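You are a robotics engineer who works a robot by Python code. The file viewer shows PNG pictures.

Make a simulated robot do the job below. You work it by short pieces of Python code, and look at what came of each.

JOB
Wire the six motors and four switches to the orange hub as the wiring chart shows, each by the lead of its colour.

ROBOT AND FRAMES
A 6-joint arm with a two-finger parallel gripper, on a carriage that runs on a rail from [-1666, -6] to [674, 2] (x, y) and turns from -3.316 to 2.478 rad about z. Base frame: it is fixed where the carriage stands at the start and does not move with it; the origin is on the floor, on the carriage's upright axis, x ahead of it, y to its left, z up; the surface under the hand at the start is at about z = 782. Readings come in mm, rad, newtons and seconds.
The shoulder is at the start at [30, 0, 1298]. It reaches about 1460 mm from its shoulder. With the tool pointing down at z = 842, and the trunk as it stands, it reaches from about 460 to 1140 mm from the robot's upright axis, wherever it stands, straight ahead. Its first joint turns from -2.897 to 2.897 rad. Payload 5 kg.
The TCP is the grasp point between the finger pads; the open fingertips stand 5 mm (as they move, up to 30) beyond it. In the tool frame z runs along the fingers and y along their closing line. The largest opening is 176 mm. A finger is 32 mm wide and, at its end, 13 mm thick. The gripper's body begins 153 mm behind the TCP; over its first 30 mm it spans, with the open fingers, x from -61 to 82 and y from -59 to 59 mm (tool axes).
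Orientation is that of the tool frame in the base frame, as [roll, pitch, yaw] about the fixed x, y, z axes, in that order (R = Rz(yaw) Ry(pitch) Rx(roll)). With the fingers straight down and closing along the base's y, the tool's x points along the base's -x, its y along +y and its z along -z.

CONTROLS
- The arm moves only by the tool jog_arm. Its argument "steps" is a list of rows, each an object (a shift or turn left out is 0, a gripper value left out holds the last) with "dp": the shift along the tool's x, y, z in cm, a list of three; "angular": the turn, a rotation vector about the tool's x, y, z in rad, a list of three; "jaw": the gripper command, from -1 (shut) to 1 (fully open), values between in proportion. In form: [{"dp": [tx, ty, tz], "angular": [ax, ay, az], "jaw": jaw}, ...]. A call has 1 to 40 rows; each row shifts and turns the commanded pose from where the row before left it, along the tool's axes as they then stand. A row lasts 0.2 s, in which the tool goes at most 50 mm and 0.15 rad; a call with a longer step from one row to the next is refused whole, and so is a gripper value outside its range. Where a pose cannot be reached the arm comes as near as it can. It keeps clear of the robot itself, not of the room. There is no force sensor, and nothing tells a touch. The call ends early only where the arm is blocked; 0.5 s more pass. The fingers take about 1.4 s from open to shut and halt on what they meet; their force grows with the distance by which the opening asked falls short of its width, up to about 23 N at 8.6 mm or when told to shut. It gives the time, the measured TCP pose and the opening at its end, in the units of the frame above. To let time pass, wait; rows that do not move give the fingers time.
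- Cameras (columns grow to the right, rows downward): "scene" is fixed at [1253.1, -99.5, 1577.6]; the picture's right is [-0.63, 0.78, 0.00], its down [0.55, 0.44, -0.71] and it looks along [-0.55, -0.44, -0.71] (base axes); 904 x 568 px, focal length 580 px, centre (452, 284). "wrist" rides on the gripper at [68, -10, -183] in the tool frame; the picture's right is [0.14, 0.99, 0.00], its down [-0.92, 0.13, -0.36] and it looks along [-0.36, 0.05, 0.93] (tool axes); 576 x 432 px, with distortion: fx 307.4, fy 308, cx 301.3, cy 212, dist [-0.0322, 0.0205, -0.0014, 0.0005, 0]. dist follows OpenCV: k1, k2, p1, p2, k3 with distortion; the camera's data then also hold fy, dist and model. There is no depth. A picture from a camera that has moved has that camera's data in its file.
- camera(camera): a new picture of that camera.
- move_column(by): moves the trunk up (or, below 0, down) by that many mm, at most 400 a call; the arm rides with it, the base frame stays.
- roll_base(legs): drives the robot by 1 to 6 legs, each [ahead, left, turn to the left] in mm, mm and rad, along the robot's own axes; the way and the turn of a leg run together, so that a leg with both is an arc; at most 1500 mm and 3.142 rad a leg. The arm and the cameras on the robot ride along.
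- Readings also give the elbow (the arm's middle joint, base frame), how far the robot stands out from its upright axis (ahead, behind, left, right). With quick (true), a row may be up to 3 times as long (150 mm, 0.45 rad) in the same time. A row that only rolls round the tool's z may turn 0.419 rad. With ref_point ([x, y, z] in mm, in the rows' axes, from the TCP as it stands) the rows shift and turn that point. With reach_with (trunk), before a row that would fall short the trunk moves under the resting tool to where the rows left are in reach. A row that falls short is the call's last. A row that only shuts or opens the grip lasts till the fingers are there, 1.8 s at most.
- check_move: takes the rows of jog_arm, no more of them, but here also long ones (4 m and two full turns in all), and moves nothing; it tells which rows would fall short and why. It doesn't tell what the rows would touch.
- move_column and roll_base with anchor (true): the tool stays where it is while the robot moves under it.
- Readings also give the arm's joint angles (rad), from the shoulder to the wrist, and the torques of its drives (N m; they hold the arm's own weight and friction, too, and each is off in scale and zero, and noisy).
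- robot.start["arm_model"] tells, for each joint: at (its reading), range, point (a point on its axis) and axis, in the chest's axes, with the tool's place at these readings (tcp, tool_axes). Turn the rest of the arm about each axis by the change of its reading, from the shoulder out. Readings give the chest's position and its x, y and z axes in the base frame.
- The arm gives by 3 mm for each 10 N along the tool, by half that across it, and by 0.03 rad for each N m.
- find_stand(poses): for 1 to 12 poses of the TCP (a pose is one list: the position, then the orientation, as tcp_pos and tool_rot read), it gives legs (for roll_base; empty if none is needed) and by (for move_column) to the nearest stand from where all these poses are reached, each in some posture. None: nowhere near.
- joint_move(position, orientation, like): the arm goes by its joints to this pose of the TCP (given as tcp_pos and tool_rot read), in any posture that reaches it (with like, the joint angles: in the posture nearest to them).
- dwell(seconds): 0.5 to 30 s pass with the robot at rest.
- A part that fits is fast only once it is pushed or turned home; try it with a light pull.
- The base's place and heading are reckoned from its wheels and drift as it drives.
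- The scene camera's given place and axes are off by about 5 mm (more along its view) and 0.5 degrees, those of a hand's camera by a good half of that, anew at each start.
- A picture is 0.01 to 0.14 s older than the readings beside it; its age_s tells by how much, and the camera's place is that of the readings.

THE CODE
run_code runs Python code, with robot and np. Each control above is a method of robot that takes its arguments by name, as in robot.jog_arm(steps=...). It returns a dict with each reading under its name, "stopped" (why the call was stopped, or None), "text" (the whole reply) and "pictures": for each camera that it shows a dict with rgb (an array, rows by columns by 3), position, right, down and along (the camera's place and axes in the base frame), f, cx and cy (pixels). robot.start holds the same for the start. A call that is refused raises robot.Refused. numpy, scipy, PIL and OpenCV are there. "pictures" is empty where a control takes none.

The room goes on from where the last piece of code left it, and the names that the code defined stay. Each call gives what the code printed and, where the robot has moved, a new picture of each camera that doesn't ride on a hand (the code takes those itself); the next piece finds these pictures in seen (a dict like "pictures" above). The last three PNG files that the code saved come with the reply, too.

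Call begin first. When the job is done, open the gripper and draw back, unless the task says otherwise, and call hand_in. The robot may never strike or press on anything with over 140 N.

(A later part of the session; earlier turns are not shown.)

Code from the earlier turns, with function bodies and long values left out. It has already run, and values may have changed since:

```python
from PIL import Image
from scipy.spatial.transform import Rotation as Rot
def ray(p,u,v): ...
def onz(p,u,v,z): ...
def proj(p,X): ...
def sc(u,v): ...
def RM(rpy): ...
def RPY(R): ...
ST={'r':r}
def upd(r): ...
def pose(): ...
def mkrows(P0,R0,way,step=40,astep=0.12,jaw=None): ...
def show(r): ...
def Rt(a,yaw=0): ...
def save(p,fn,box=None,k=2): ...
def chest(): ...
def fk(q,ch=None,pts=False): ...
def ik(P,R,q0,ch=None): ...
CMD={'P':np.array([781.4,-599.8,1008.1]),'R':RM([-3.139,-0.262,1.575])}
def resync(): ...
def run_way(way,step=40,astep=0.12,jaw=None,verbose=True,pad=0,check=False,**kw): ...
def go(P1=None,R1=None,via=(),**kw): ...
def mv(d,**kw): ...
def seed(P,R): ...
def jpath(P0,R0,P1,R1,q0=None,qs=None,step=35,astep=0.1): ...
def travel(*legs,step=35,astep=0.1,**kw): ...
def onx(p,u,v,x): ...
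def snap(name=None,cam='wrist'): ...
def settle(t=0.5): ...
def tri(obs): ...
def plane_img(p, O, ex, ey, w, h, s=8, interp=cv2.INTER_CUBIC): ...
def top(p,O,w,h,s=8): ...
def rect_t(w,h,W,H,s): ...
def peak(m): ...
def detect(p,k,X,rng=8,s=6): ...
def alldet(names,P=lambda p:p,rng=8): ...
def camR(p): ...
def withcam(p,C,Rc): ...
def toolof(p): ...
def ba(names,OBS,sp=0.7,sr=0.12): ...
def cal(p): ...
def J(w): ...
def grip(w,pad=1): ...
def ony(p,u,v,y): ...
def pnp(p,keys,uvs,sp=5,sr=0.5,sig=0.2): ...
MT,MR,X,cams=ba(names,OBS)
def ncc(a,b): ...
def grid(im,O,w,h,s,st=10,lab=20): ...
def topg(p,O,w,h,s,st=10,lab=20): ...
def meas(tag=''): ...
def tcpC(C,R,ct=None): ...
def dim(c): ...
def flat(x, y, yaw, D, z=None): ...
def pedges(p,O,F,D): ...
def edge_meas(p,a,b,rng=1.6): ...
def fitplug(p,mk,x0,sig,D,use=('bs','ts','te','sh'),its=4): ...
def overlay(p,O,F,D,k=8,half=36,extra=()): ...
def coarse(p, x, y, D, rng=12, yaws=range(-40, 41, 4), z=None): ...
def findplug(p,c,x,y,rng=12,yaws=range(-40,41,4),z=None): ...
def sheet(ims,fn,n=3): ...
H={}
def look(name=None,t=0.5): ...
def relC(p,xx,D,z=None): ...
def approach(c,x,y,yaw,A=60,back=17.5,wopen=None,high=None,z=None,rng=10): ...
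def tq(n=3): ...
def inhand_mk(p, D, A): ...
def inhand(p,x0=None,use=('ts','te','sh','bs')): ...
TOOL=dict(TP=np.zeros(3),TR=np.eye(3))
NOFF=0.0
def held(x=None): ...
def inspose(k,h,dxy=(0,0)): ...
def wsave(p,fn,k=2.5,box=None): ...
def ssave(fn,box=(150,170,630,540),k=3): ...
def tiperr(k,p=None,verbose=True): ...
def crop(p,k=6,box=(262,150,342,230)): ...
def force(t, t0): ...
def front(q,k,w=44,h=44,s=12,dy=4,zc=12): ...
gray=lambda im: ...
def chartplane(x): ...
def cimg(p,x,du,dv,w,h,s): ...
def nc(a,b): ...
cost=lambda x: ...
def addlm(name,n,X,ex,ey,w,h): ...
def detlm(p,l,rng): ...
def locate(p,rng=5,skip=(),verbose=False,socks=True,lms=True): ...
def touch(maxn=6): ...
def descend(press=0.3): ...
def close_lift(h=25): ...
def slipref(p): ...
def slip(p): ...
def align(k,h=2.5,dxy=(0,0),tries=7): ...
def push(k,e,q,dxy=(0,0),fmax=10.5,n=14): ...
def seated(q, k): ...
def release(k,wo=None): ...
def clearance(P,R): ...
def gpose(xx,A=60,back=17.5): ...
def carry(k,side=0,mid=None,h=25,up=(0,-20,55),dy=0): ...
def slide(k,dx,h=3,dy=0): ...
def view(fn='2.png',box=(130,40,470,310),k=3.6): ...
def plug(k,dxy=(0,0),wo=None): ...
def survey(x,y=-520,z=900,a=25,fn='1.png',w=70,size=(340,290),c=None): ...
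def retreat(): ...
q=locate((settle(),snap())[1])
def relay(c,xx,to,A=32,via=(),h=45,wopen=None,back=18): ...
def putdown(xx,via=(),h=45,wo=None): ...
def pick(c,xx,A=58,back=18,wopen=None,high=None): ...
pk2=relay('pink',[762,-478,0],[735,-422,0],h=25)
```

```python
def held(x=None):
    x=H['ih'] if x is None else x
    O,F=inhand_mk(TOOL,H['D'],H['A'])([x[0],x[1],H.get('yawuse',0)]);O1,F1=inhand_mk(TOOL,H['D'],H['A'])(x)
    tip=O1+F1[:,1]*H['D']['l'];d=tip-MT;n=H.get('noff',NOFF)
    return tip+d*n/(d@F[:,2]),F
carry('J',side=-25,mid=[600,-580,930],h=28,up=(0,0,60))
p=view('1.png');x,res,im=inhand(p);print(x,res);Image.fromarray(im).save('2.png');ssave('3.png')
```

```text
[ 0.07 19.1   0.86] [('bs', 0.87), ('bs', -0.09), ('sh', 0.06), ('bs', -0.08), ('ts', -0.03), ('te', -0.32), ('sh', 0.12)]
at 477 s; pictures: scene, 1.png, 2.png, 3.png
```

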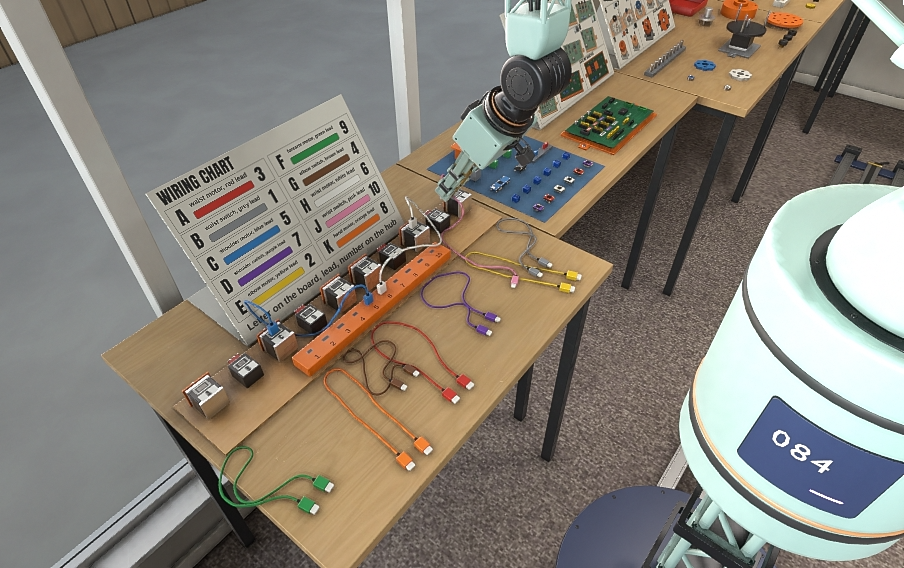

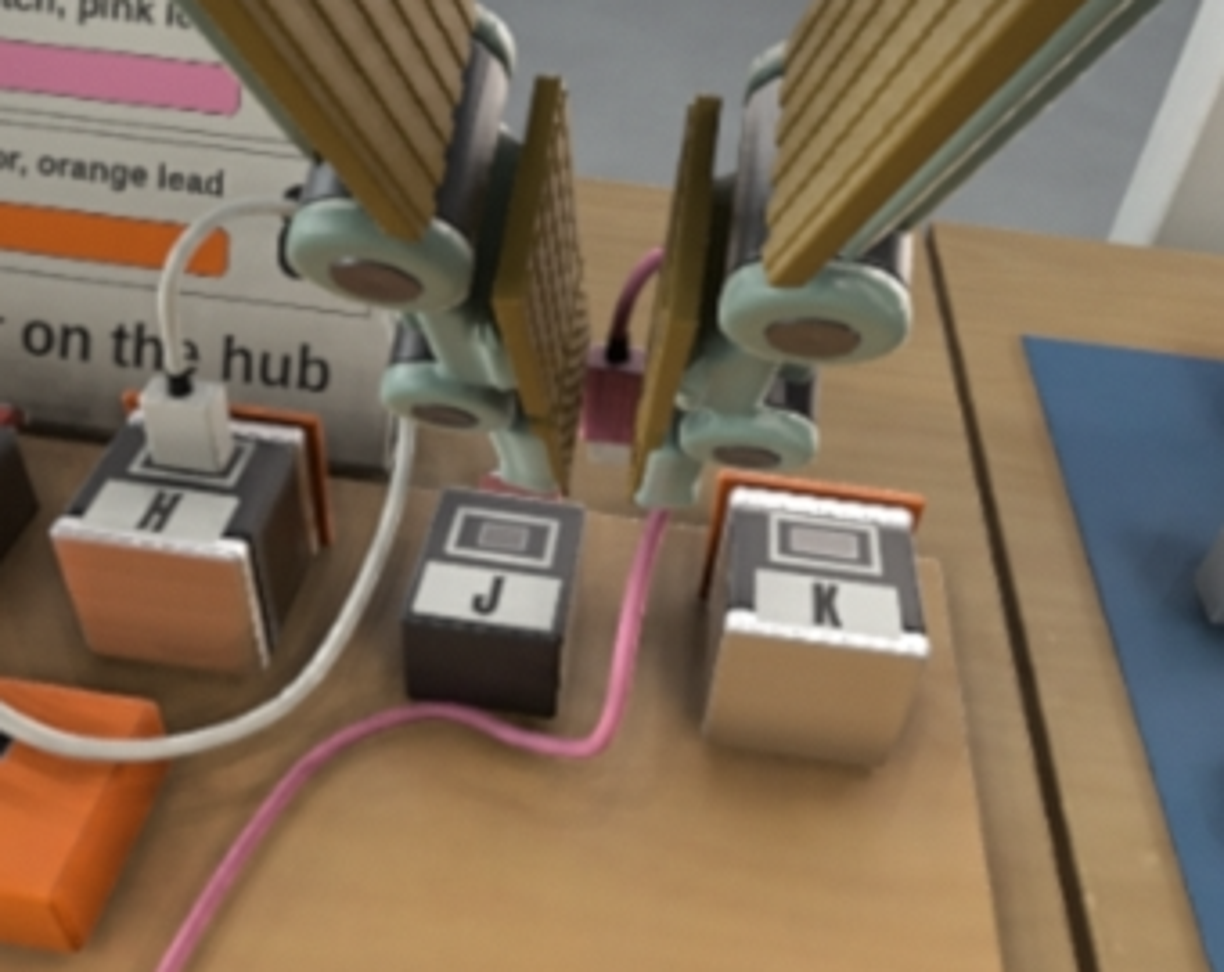

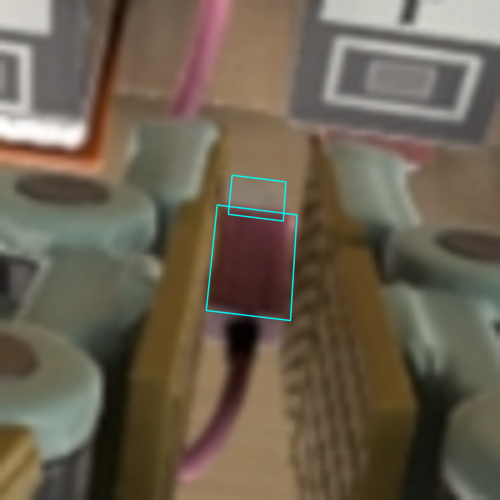

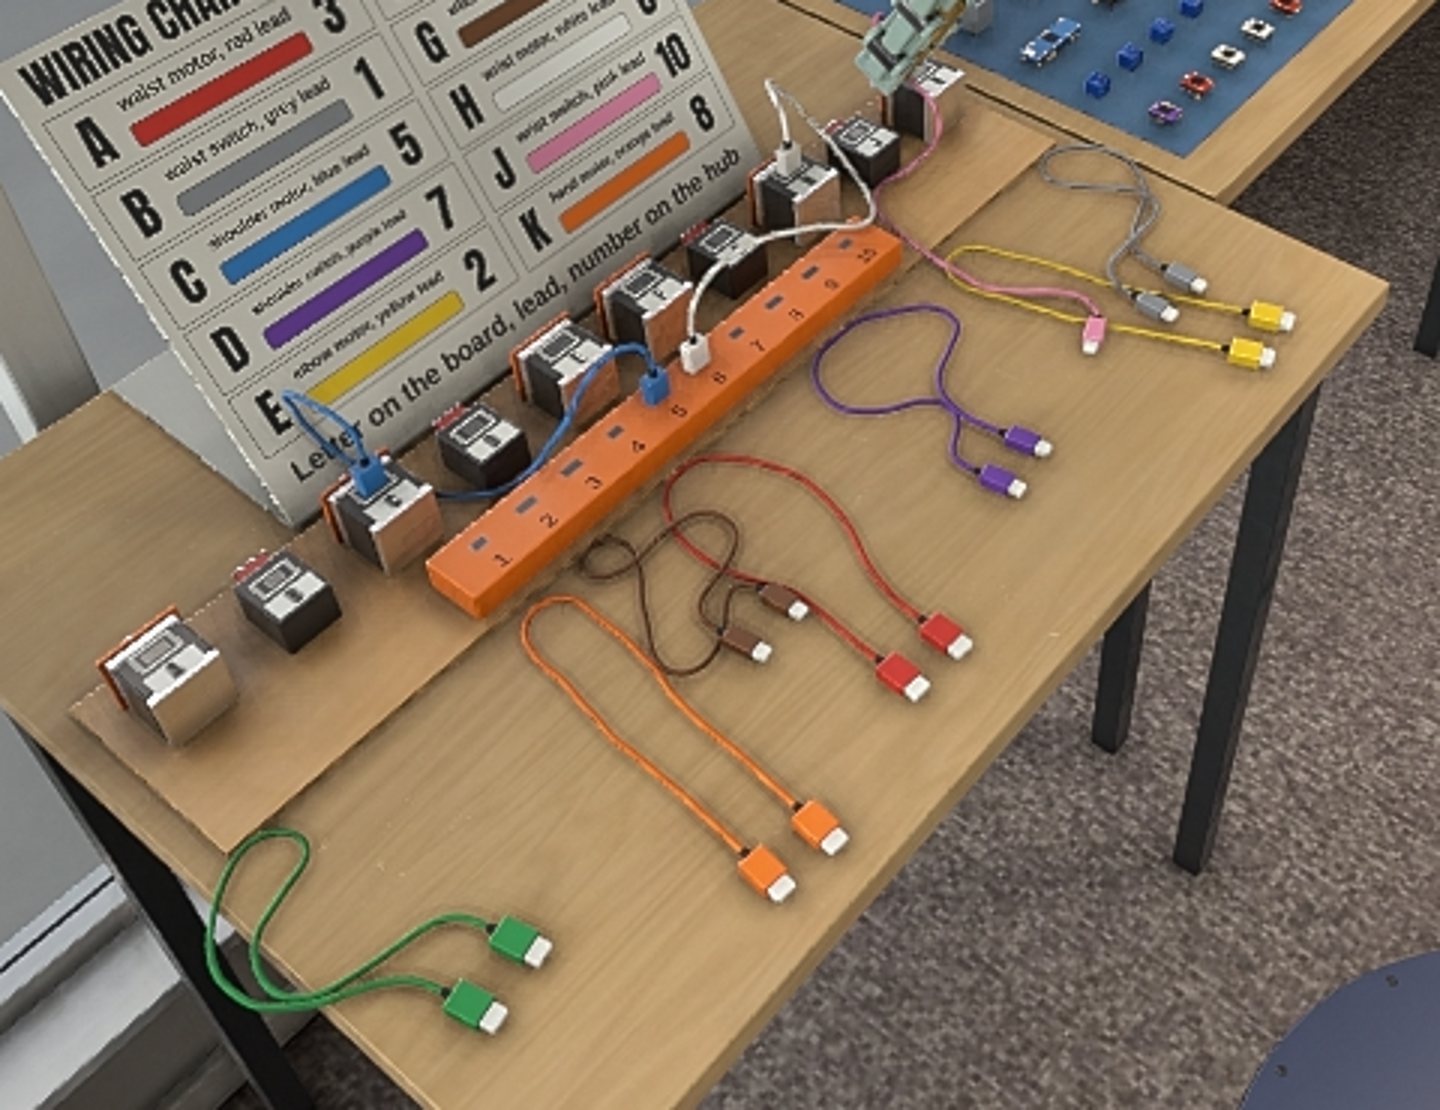

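```python
def inhand(p,x0=None,use=('ts','te','sh','bs'),sig=(2,3,2.)):
    D=H['D'];x0=H.get('ih',[0,H['back'],0]) if x0 is None else x0
    if ST['r']['width']<D['W']+1.5:
        x0=[0,x0[1],0];sig=(0.06,3,0.25) if D['W']<14 else (0.15,3,0.5)
    mk=inhand_mk(p,D,H['A'])
    x,res=fitplug(p,mk,x0[:3],np.array(sig),D,use)
    return x,res,overlay(p,*mk(x),D,k=5,half=50)
x1=inhand(H['ref'])[0];x2=inhand(p)[0];print(x1,x2);H['ih']=(x1+x2)/2
slide('J',-20,16);slide('J',0,14);slide('J',0,3.5)
p2=view('2.png')
sheet([crop(H['ref']),crop(p),crop(p2)],'3.png')
st=plug('J')
```

```text
[-0.03 18.6  -0.1 ] [ 0.03 19.1   0.03]
  aligned after 2 [-0.37  0.19  2.57] rot [0.04 0.12 0.05] n 13 rms 0.08
  cmd 1.1 tip [-0.5  -1.1   0.55] slip 0.0 (0.98) depth 0.6 F [-0.6  0.9  1.5] n 12
  cmd -0.4 tip [ 0.17 -0.83 -0.62] slip 0.1 (0.99) depth -0.5 F [-0.8 -5.3 -3.1] n 13
  cmd -1.9 tip [ 0.22 -0.7  -1.17] slip 0.1 (0.99) depth -1.1 F [-0.7 -4.2 -0.7] n 13
  cmd -3.4 tip [ 0.28 -0.68 -1.51] slip 0.1 (0.98) depth -1.4 F [ 1.  -4.   0.1] n 13
  cmd -4.9 tip [ 0.15 -0.68 -2.32] slip 0.1 (0.99) depth -2.3 F [ 0.3 -1.4  2.5] n 13
  cmd -6.4 tip [ 0.18 -0.7  -3.07] slip 0.1 (0.98) depth -2.9 F [ 0.5 -0.7  5. ] n 13
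  cmd -7.9 tip [ 0.16 -0.68 -3.86] slip 0.2 (0.96) depth -3.7 F [-0.2 -0.   7.4] n 12
  cmd -9.4 tip [ 0.22 -0.67 -6.07] slip 0.2 (0.94) depth -5.9 F [-2.2 -0.9  5.7] n 13
  cmd -10.9 tip [ 0.28 -0.65 -6.78] slip 0.2 (0.94) depth -6.6 F [-1.7 -2.8  5.5] n 13
  cmd -12.4 tip [ 0.3  -0.64 -6.86] slip 0.2 (0.93) depth -6.7 F [-1.6 -3.3  5. ] n 13
  cmd -13.9 tip [ 0.28 -0.64 -7.5 ] slip 0.5 (0.88) depth -7.0 F [ 1.  -1.3 10.5] n 13
  -> home
  released; seat [-1.34, 20, 0.95, 6]
  seat [-1.25, 21, 2.12, 0]
at 506 s; pictures: scene, 2.png, 3.png, 1.png
```

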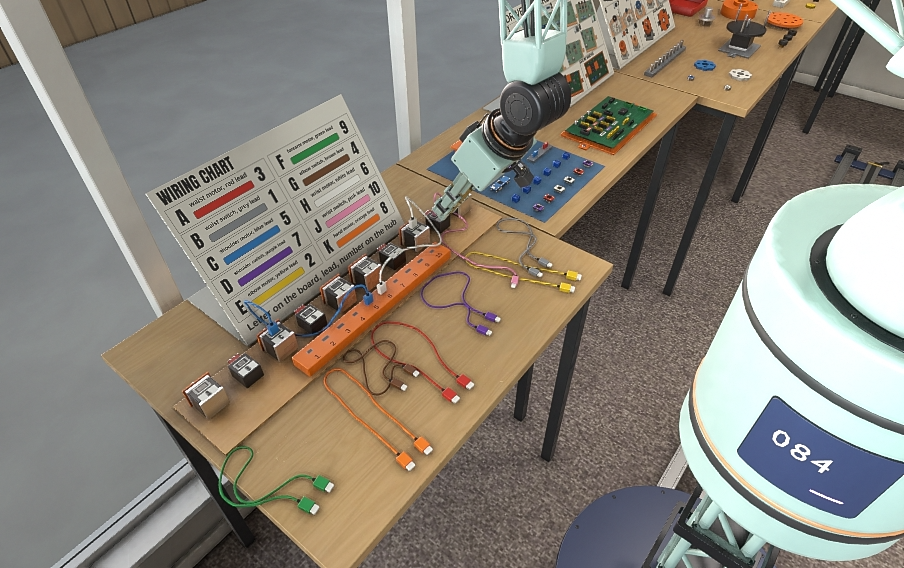

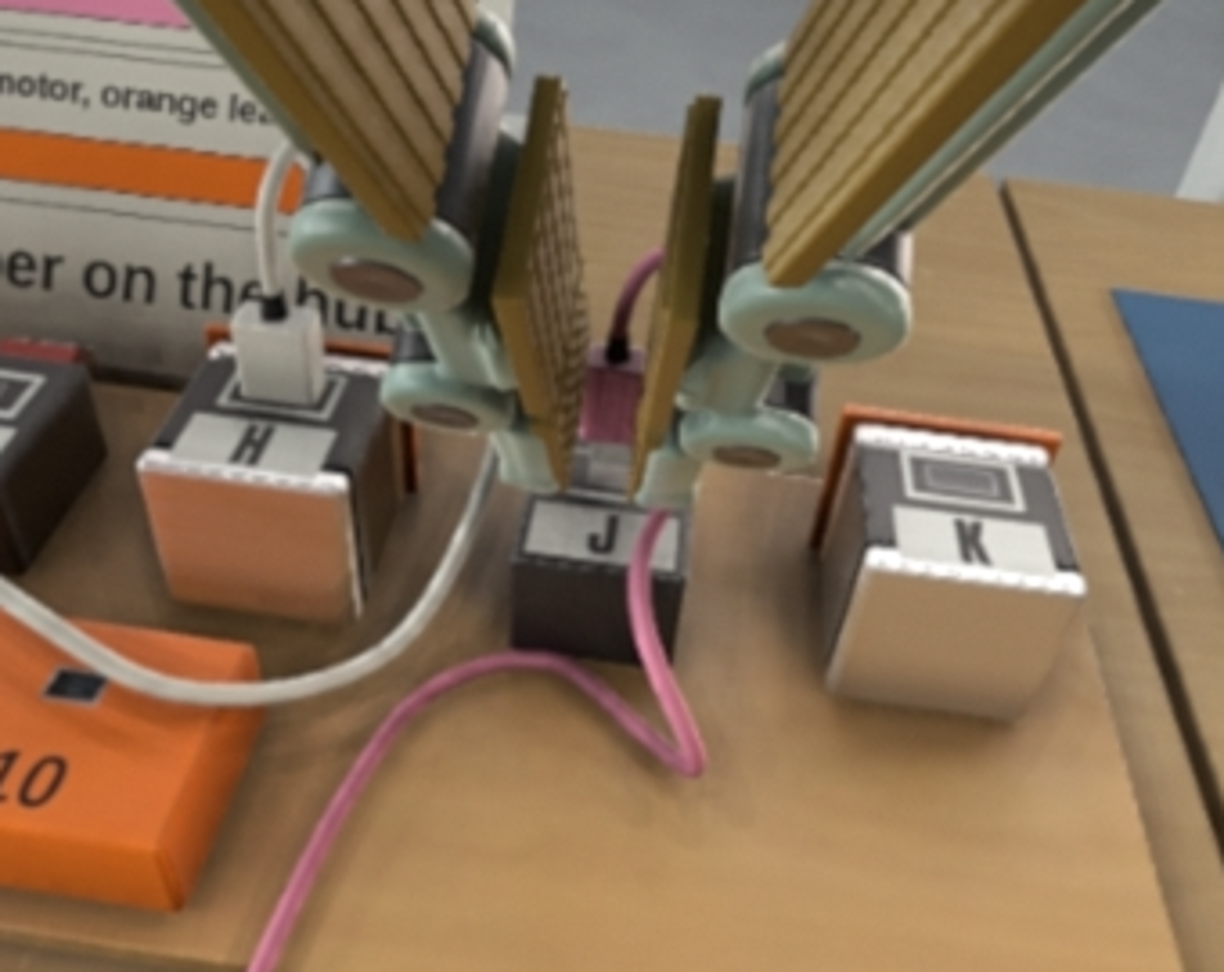

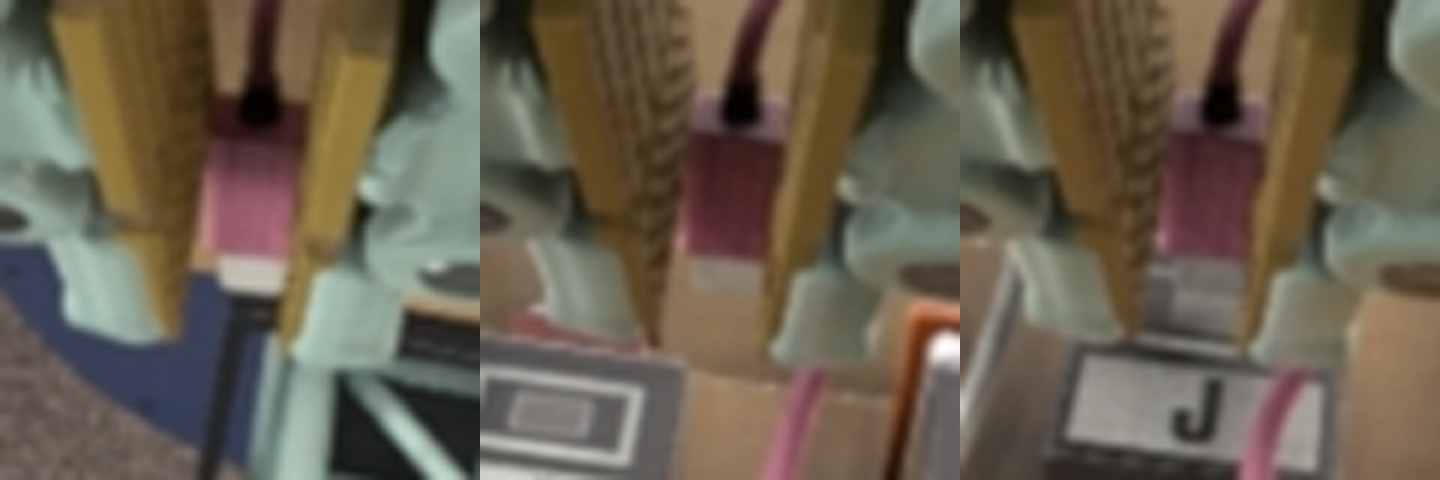

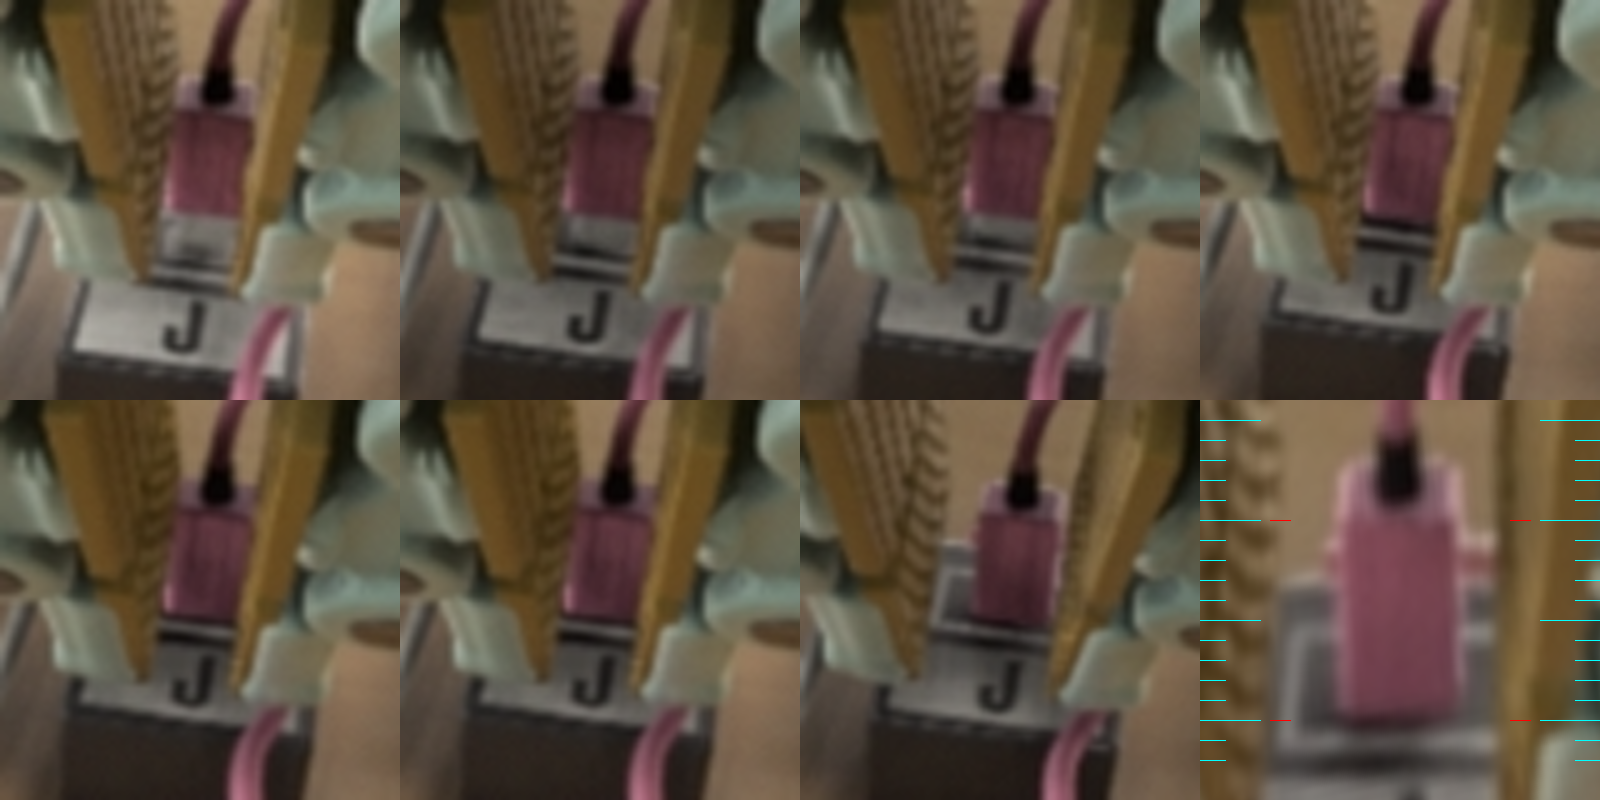

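```python
retreat()
p=survey(560,y=-560,z=920,a=22,w=176,c=[540,-580,789],size=(340,360))
```

```text
at 512 s; pictures: scene, 1.png
```

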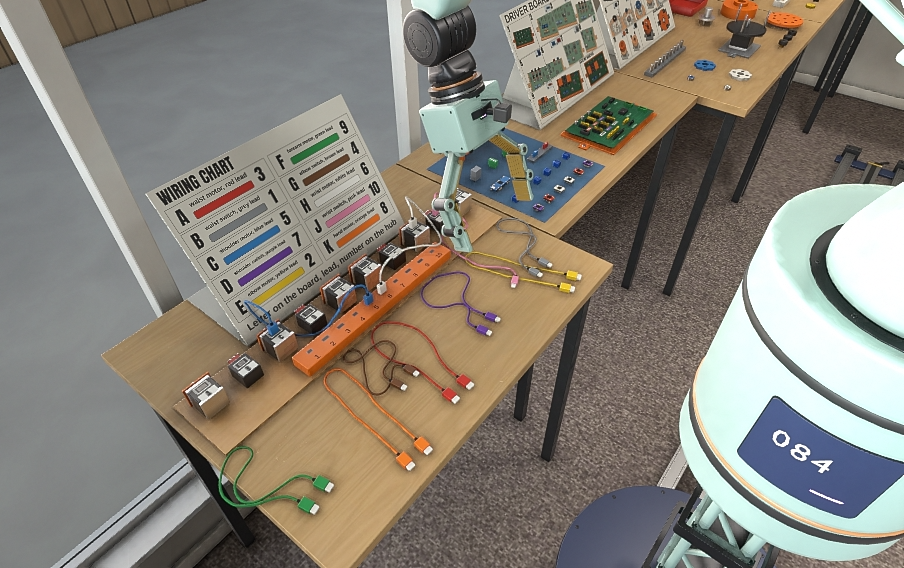

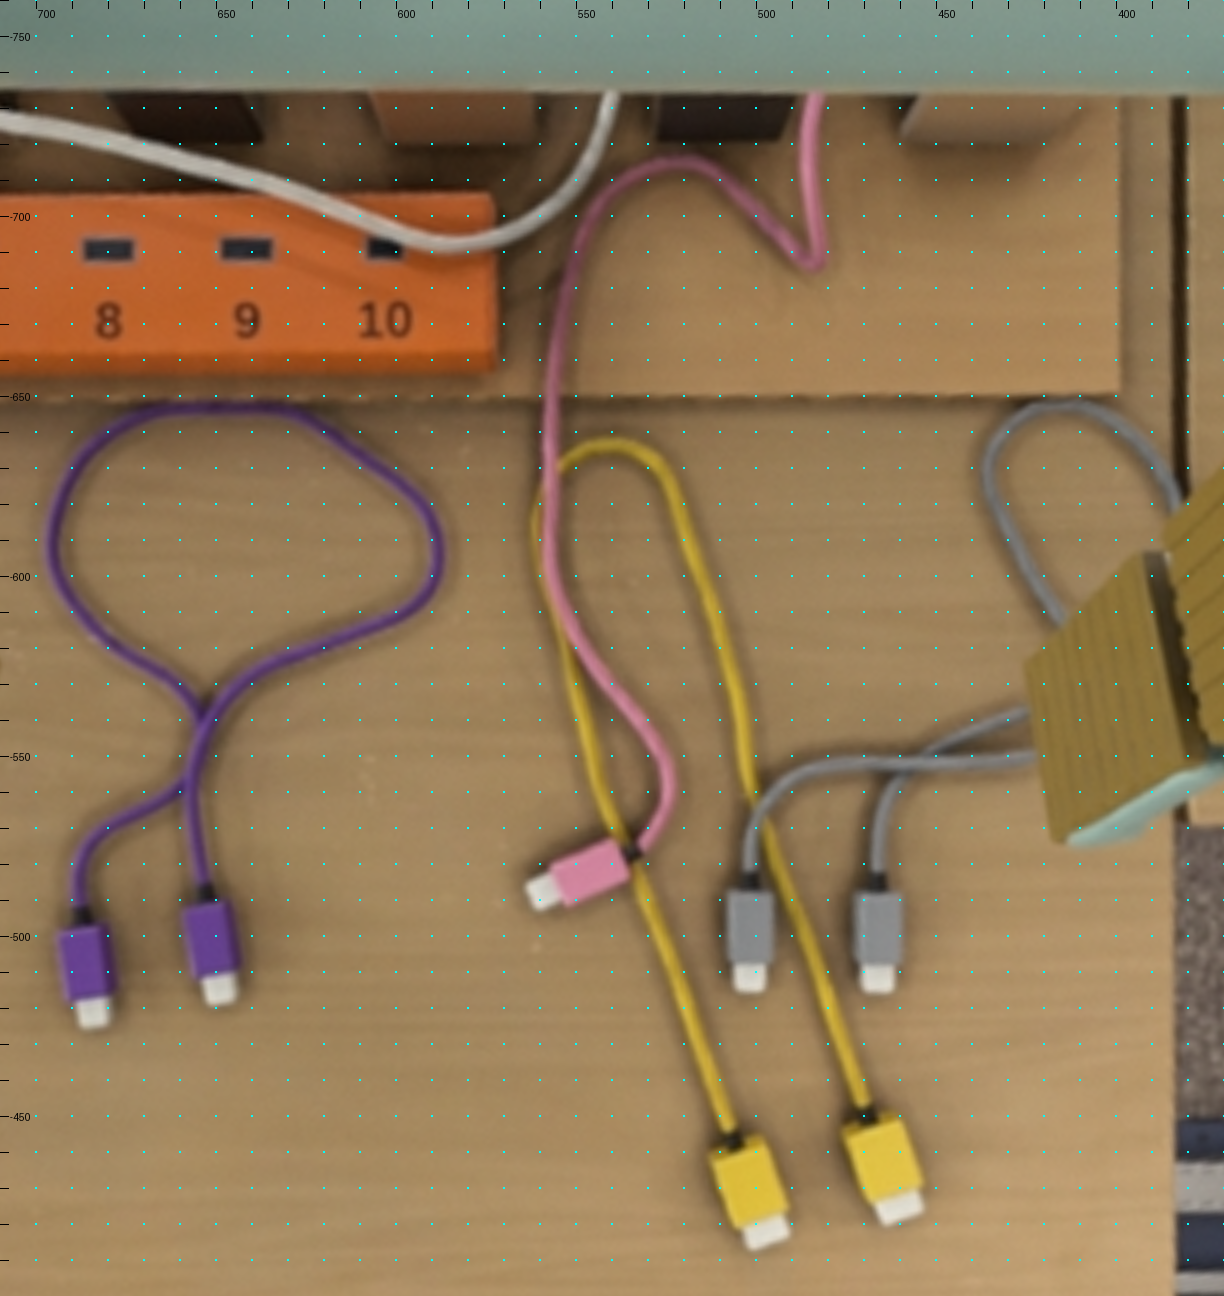

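```python
xx,res,s_=findplug(p,'pink',555,-515,8,range(-85,-44,4));print(xx,s_)
pk=relay('pink',xx,[592,-474,-30],back=12.5,h=22)
ssave('3.png')
print(clearance(*gpose(pk,58,18)))
```

```text
[ 555.22 -513.44  -66.69] 1.2348382
plug [ 554.26 -513.32  -66.28] score 1.16 res [0.07, -0.0, -0.03, -0.15, 0.65, -0.07, 0.0, 0.03, 0.19, -0.55] relC (array([ 1.73, -9.94, 32.73]), np.float64(-0.36124626214208))
  plug [ 553.63 -513.12  -66.13] C rel [ -0.68 -12.71  12.12] yaw err 0.0
  plug [ 553.93 -513.42  -65.9 ] C rel [  0.36 -11.56   3.53] yaw err -0.2
  touch after 2 dtq [ 1.17  0.5  -0.57]
  down: plug [ 553.67 -512.9   -66.24] C rel [ -0.48 -12.01   0.26] in hand [ 0.46 11.93 -0.05]
  shut w 12.1 [-0.05 12.58 -0.17]
  lifted w 12.1 [-0.05 12.53 -0.18] [0.2, 0.1, -0.11, -0.23, 0.8, 0.16, 0.42, 0.01, 0.19, -0.79]
  laid [ 587.75 -483.01  -52.19] score 1.02
{'hub': 86, 'dev': 58, 'plug': 95, 'chart': 99}
at 535 s; pictures: scene, 1.png, 3.png
```

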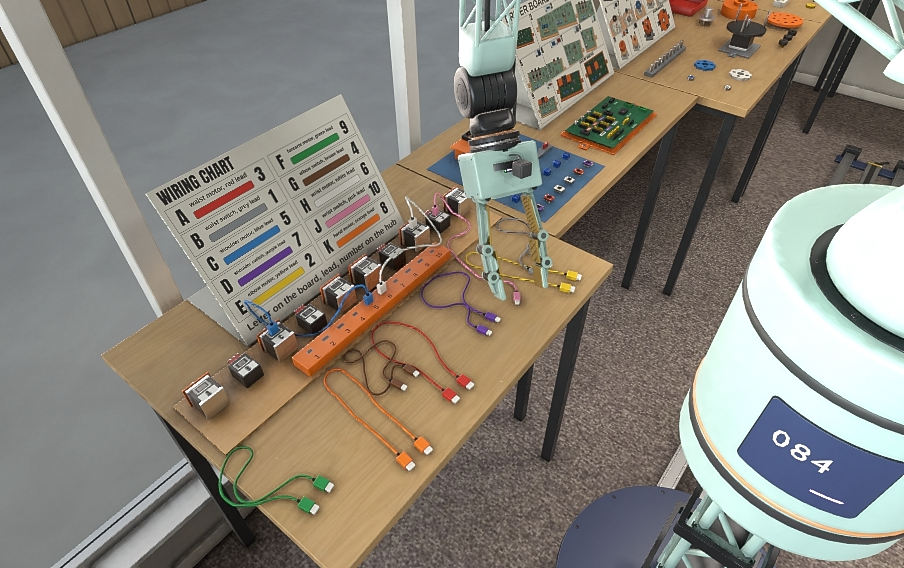

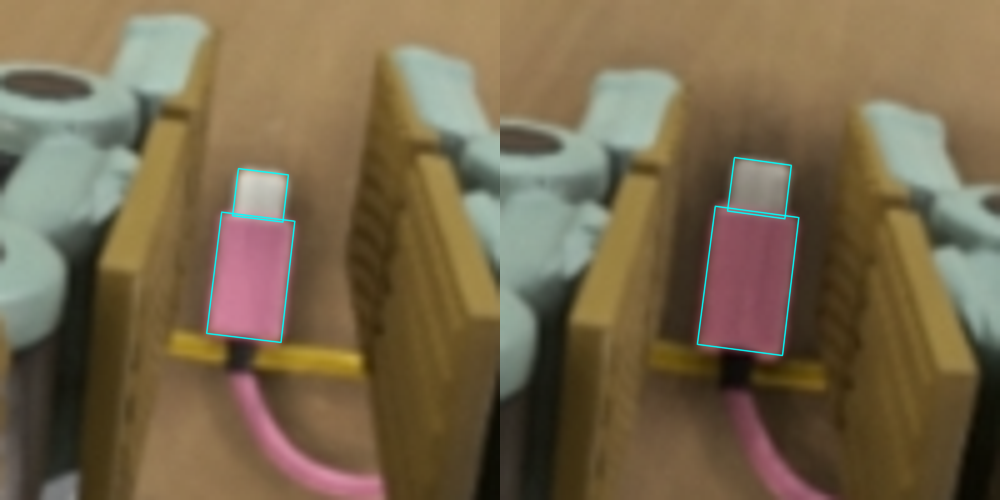

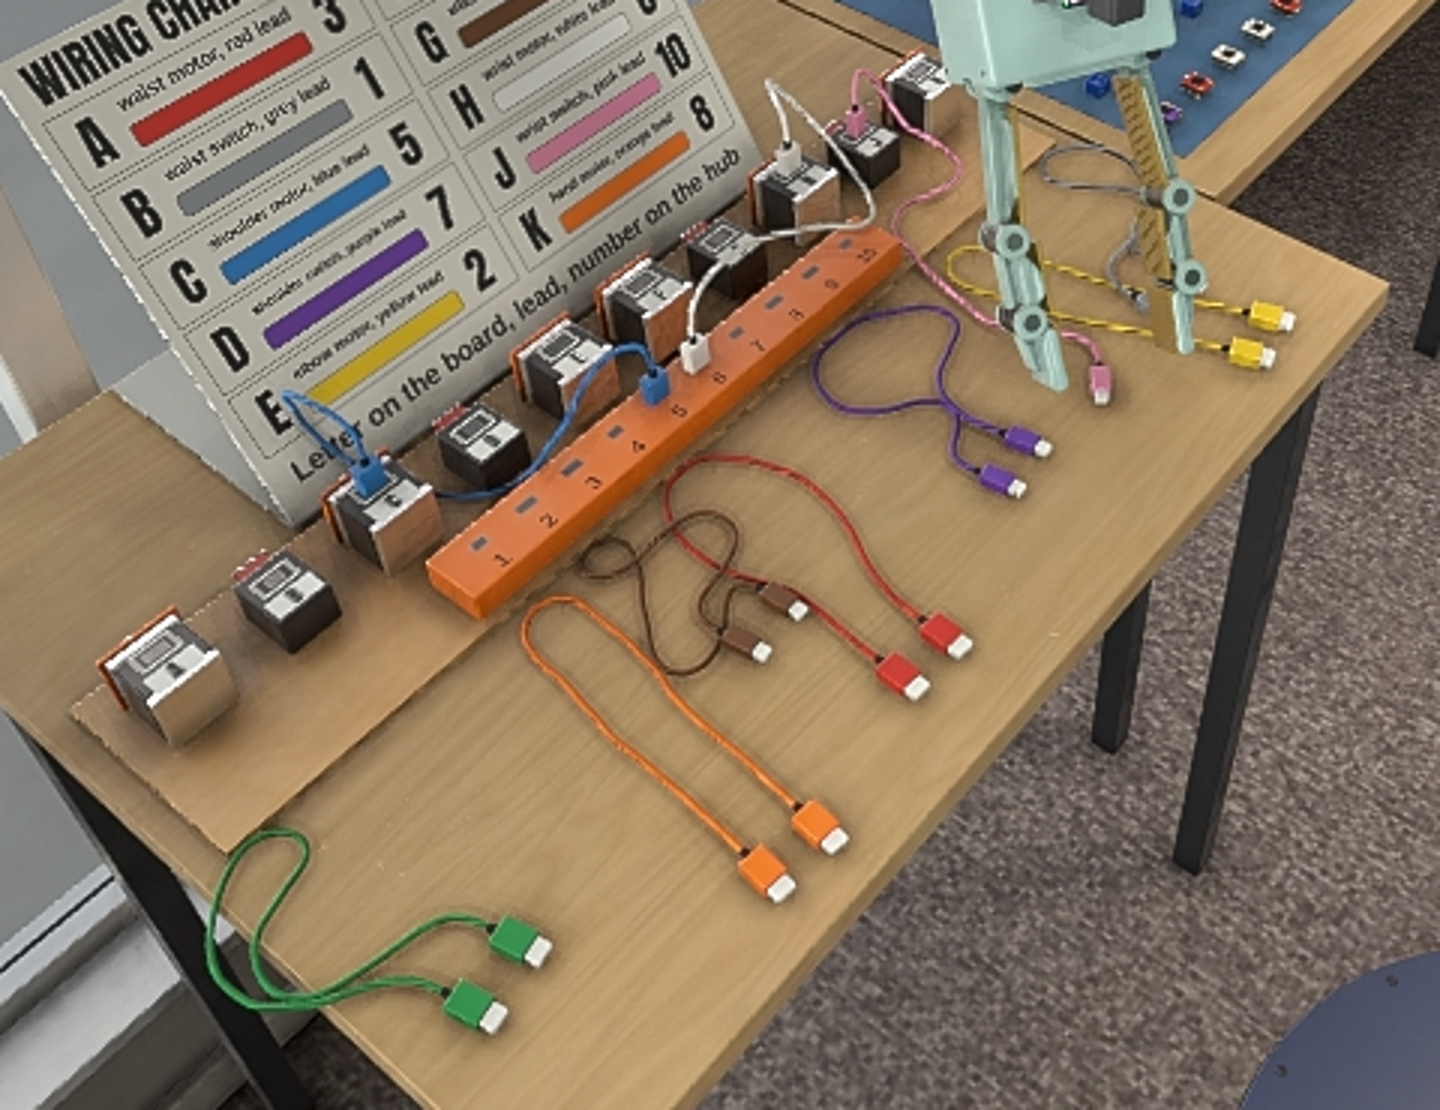

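```python
def touch(maxn=7):
    t0=H['tfree']
    for i in range(maxn):
        t1=tq(3);F_=force(t1,t0)
        if F_[2]>2.0 and np.hypot(*(t1-t0)[[4,5]])>0.45: break
        mv([0,0,-.7],verbose=False)
    print('  touch after',i,'F',F_.round(1))
pick('pink',pk)
carry('10',mid=[600,-590,925],h=22,dy=14,up=(0,-10,60))
p=view();ssave('3.png');print(inhand(p)[:2])
```

```text
clear {'hub': 86, 'dev': 58, 'plug': 95, 'chart': 99}
plug [ 586.91 -483.23  -52.43] score 1.25 res [-0.05, 0.1, 0.02, 0.0, -0.03, 0.04, -0.05, 0.16, -0.2] relC (array([  1.79, -14.3 ,  32.12]), np.float64(0.22798919624414654))
  plug [ 586.95 -484.96  -52.68] C rel [ -0.7  -18.5   13.88] yaw err 0.5
  plug [ 586.79 -484.06  -52.74] C rel [  0.2  -17.63   4.16] yaw err 0.0
  touch after 1 F [-0.1 -0.1  2.7]
  down: plug [ 585.97 -484.02  -52.18] C rel [ -0.8  -16.57  -1.27] in hand [ 0.7  17.62  0.6 ]
  shut w 12.2 [-0.13 17.96 -0.02]
  lifted w 12.2 [-0.07 17.95 -0.06] [0.36, 0.83, 1.03, 0.17, 0.02, 0.13, -0.21, 0.11, 0.02, 0.17]
(array([ 0.03, 18.1 ,  0.03]), [('bs', 0.6), ('bs', -0.53), ('te', 0.52), ('sh', -0.12), ('bs', -0.26), ('ts', 0.12), ('te', -0.58), ('sh', 0.18)])
at 557 s; pictures: scene, 1.png, 2.png, 3.png
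```

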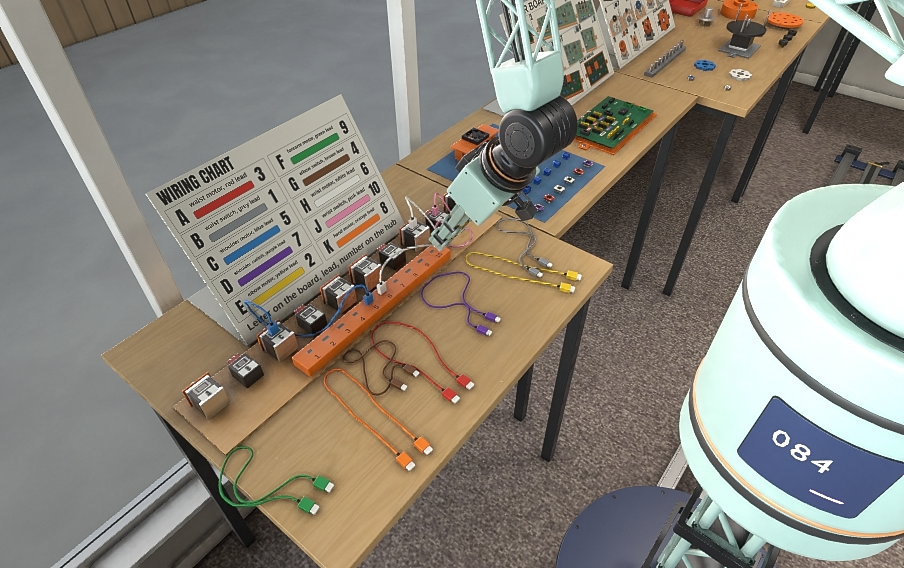

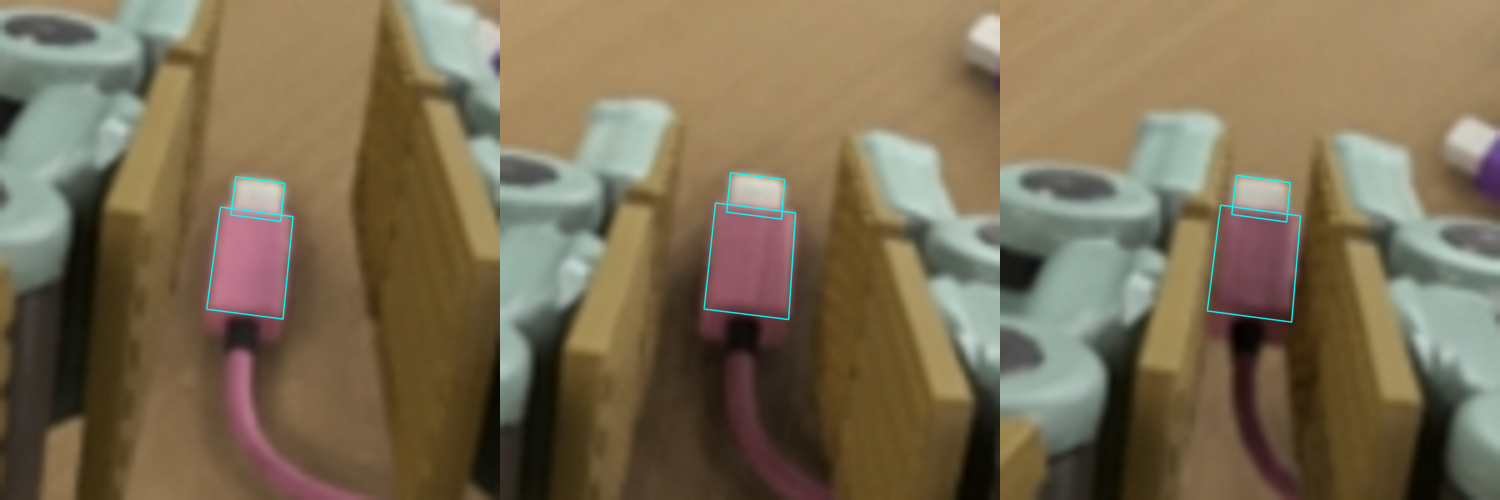

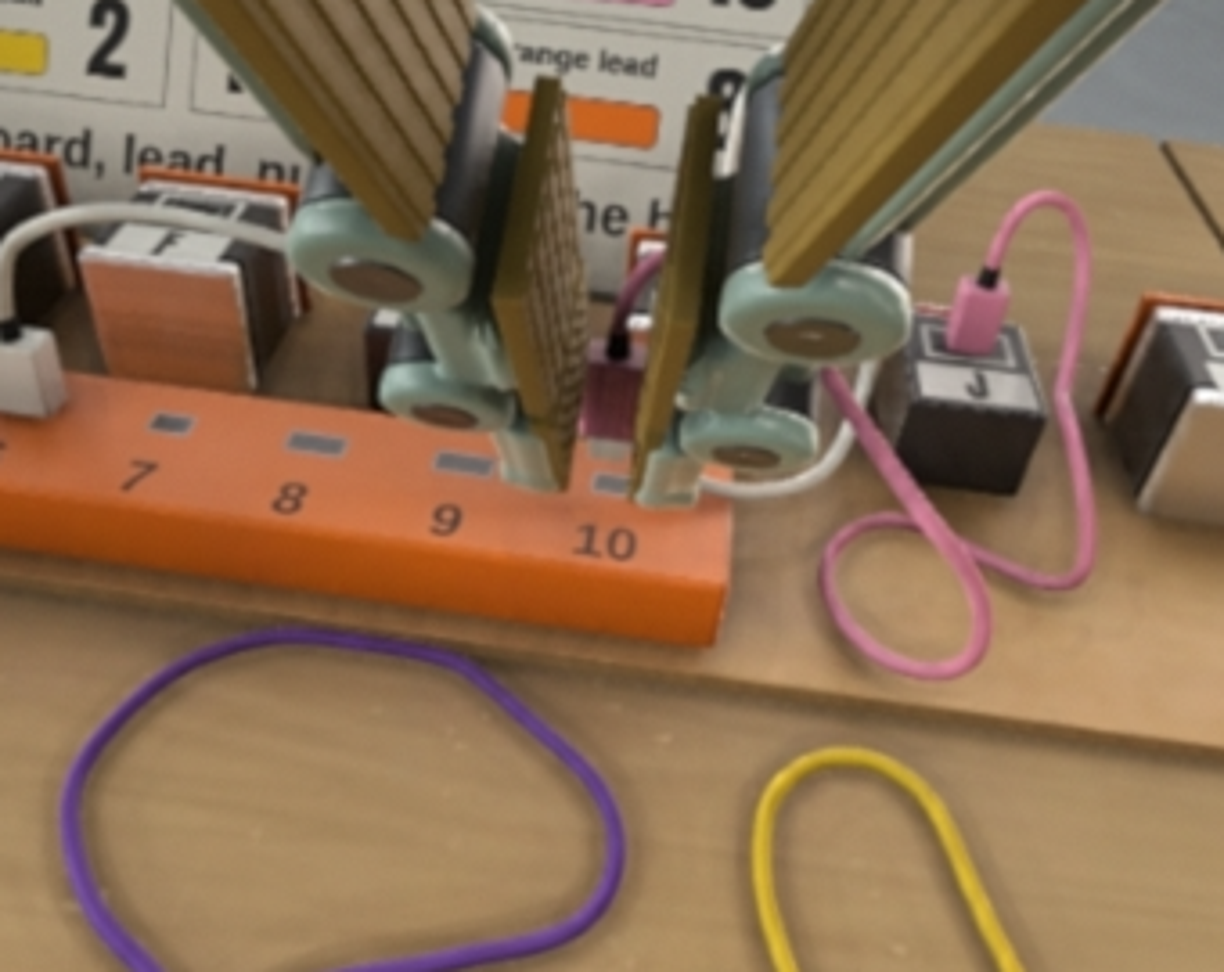

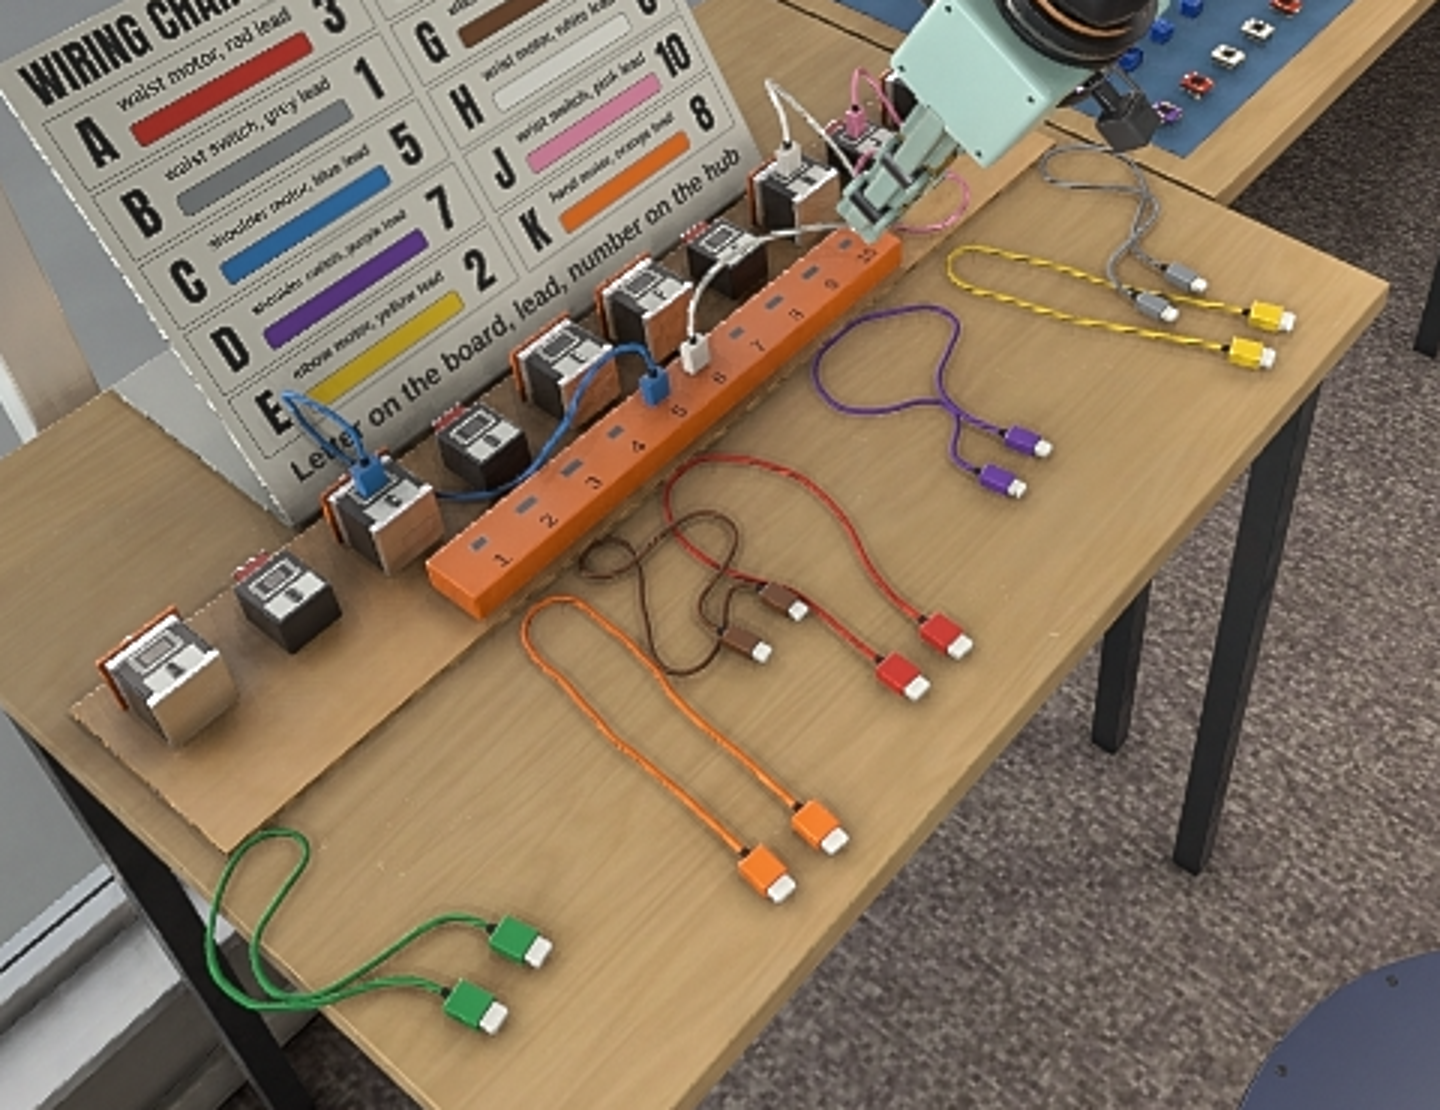

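```python
slide('10',0,5,14)
e,q=align('10',h=2.2,dxy=(0,14),tries=3)
mv([0,-28,0],step=5,verbose=False);view('3.png')
mv([0,14,0.5],step=5,verbose=False)
view('2.png')
st=plug('10')
```

```text
aligned after 2 [-0.03 14.24  2.32] rot [-0.12 -0.37  0.01] n 18 rms 0.07
  aligned after 5 [-0.01  0.03  2.19] rot [-0.05  0.32  0.02] n 16 rms 0.07
  cmd 0.7 tip [-0.69  0.24  1.03] slip 0.0 (0.99) depth 1.1 F [-0.1 -0.4 -2. ] n 16
  cmd -0.8 tip [-0.2   0.32 -0.32] slip 0.0 (0.99) depth -0.3 F [-1.7 -3.3 -1.4] n 15
  cmd -2.3 tip [-0.04  0.35 -1.04] slip 0.1 (0.97) depth -1.0 F [-0.1 -2.6  2.1] n 18
  cmd -3.8 tip [ 0.03  0.32 -2.12] slip 0.0 (0.99) depth -2.1 F [-0.4 -3.6  1. ] n 17
  cmd -5.3 tip [ 0.15  0.3  -2.72] slip 0.0 (0.99) depth -2.7 F [-2.2 -1.2  4.4] n 17
  cmd -6.8 tip [ 0.21  0.25 -3.47] slip 0.0 (0.99) depth -3.5 F [-0.  -3.5  4.3] n 17
  cmd -8.3 tip [ 0.03  0.31 -6.72] slip 0.0 (0.99) depth -6.7 F [-1.7 -2.3  2.8] n 17
  cmd -9.8 tip [ 0.1   0.32 -7.36] slip 0.0 (0.99) depth -7.3 F [-2.3 -3.5  2.3] n 16
  cmd -11.3 tip [ 0.13  0.31 -7.4 ] slip 0.0 (0.99) depth -7.4 F [-3.  -2.8  6.3] n 17
  cmd -12.8 tip [ 0.22  0.28 -7.48] slip 0.1 (0.98) depth -7.4 F [-2.4 -1.7  9. ] n 17
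  cmd -14.3 tip [ 0.24 -0.23 -8.48] slip 1.0 (0.98) depth -7.5 F [-0.2 -3.5  8.8] n 16
  cmd -15.8 tip [ 0.25 -0.25 -8.51] slip 1.0 (0.98) depth -7.5 F [ 2.  -3.1 12.1] n 16
  -> home
  released; seat [-0.24, 2, 0.16, 12]
  seat [-0.0, 9, 2.12, 0]
at 593 s; pictures: scene, 3.png, 2.png, 1.png
```

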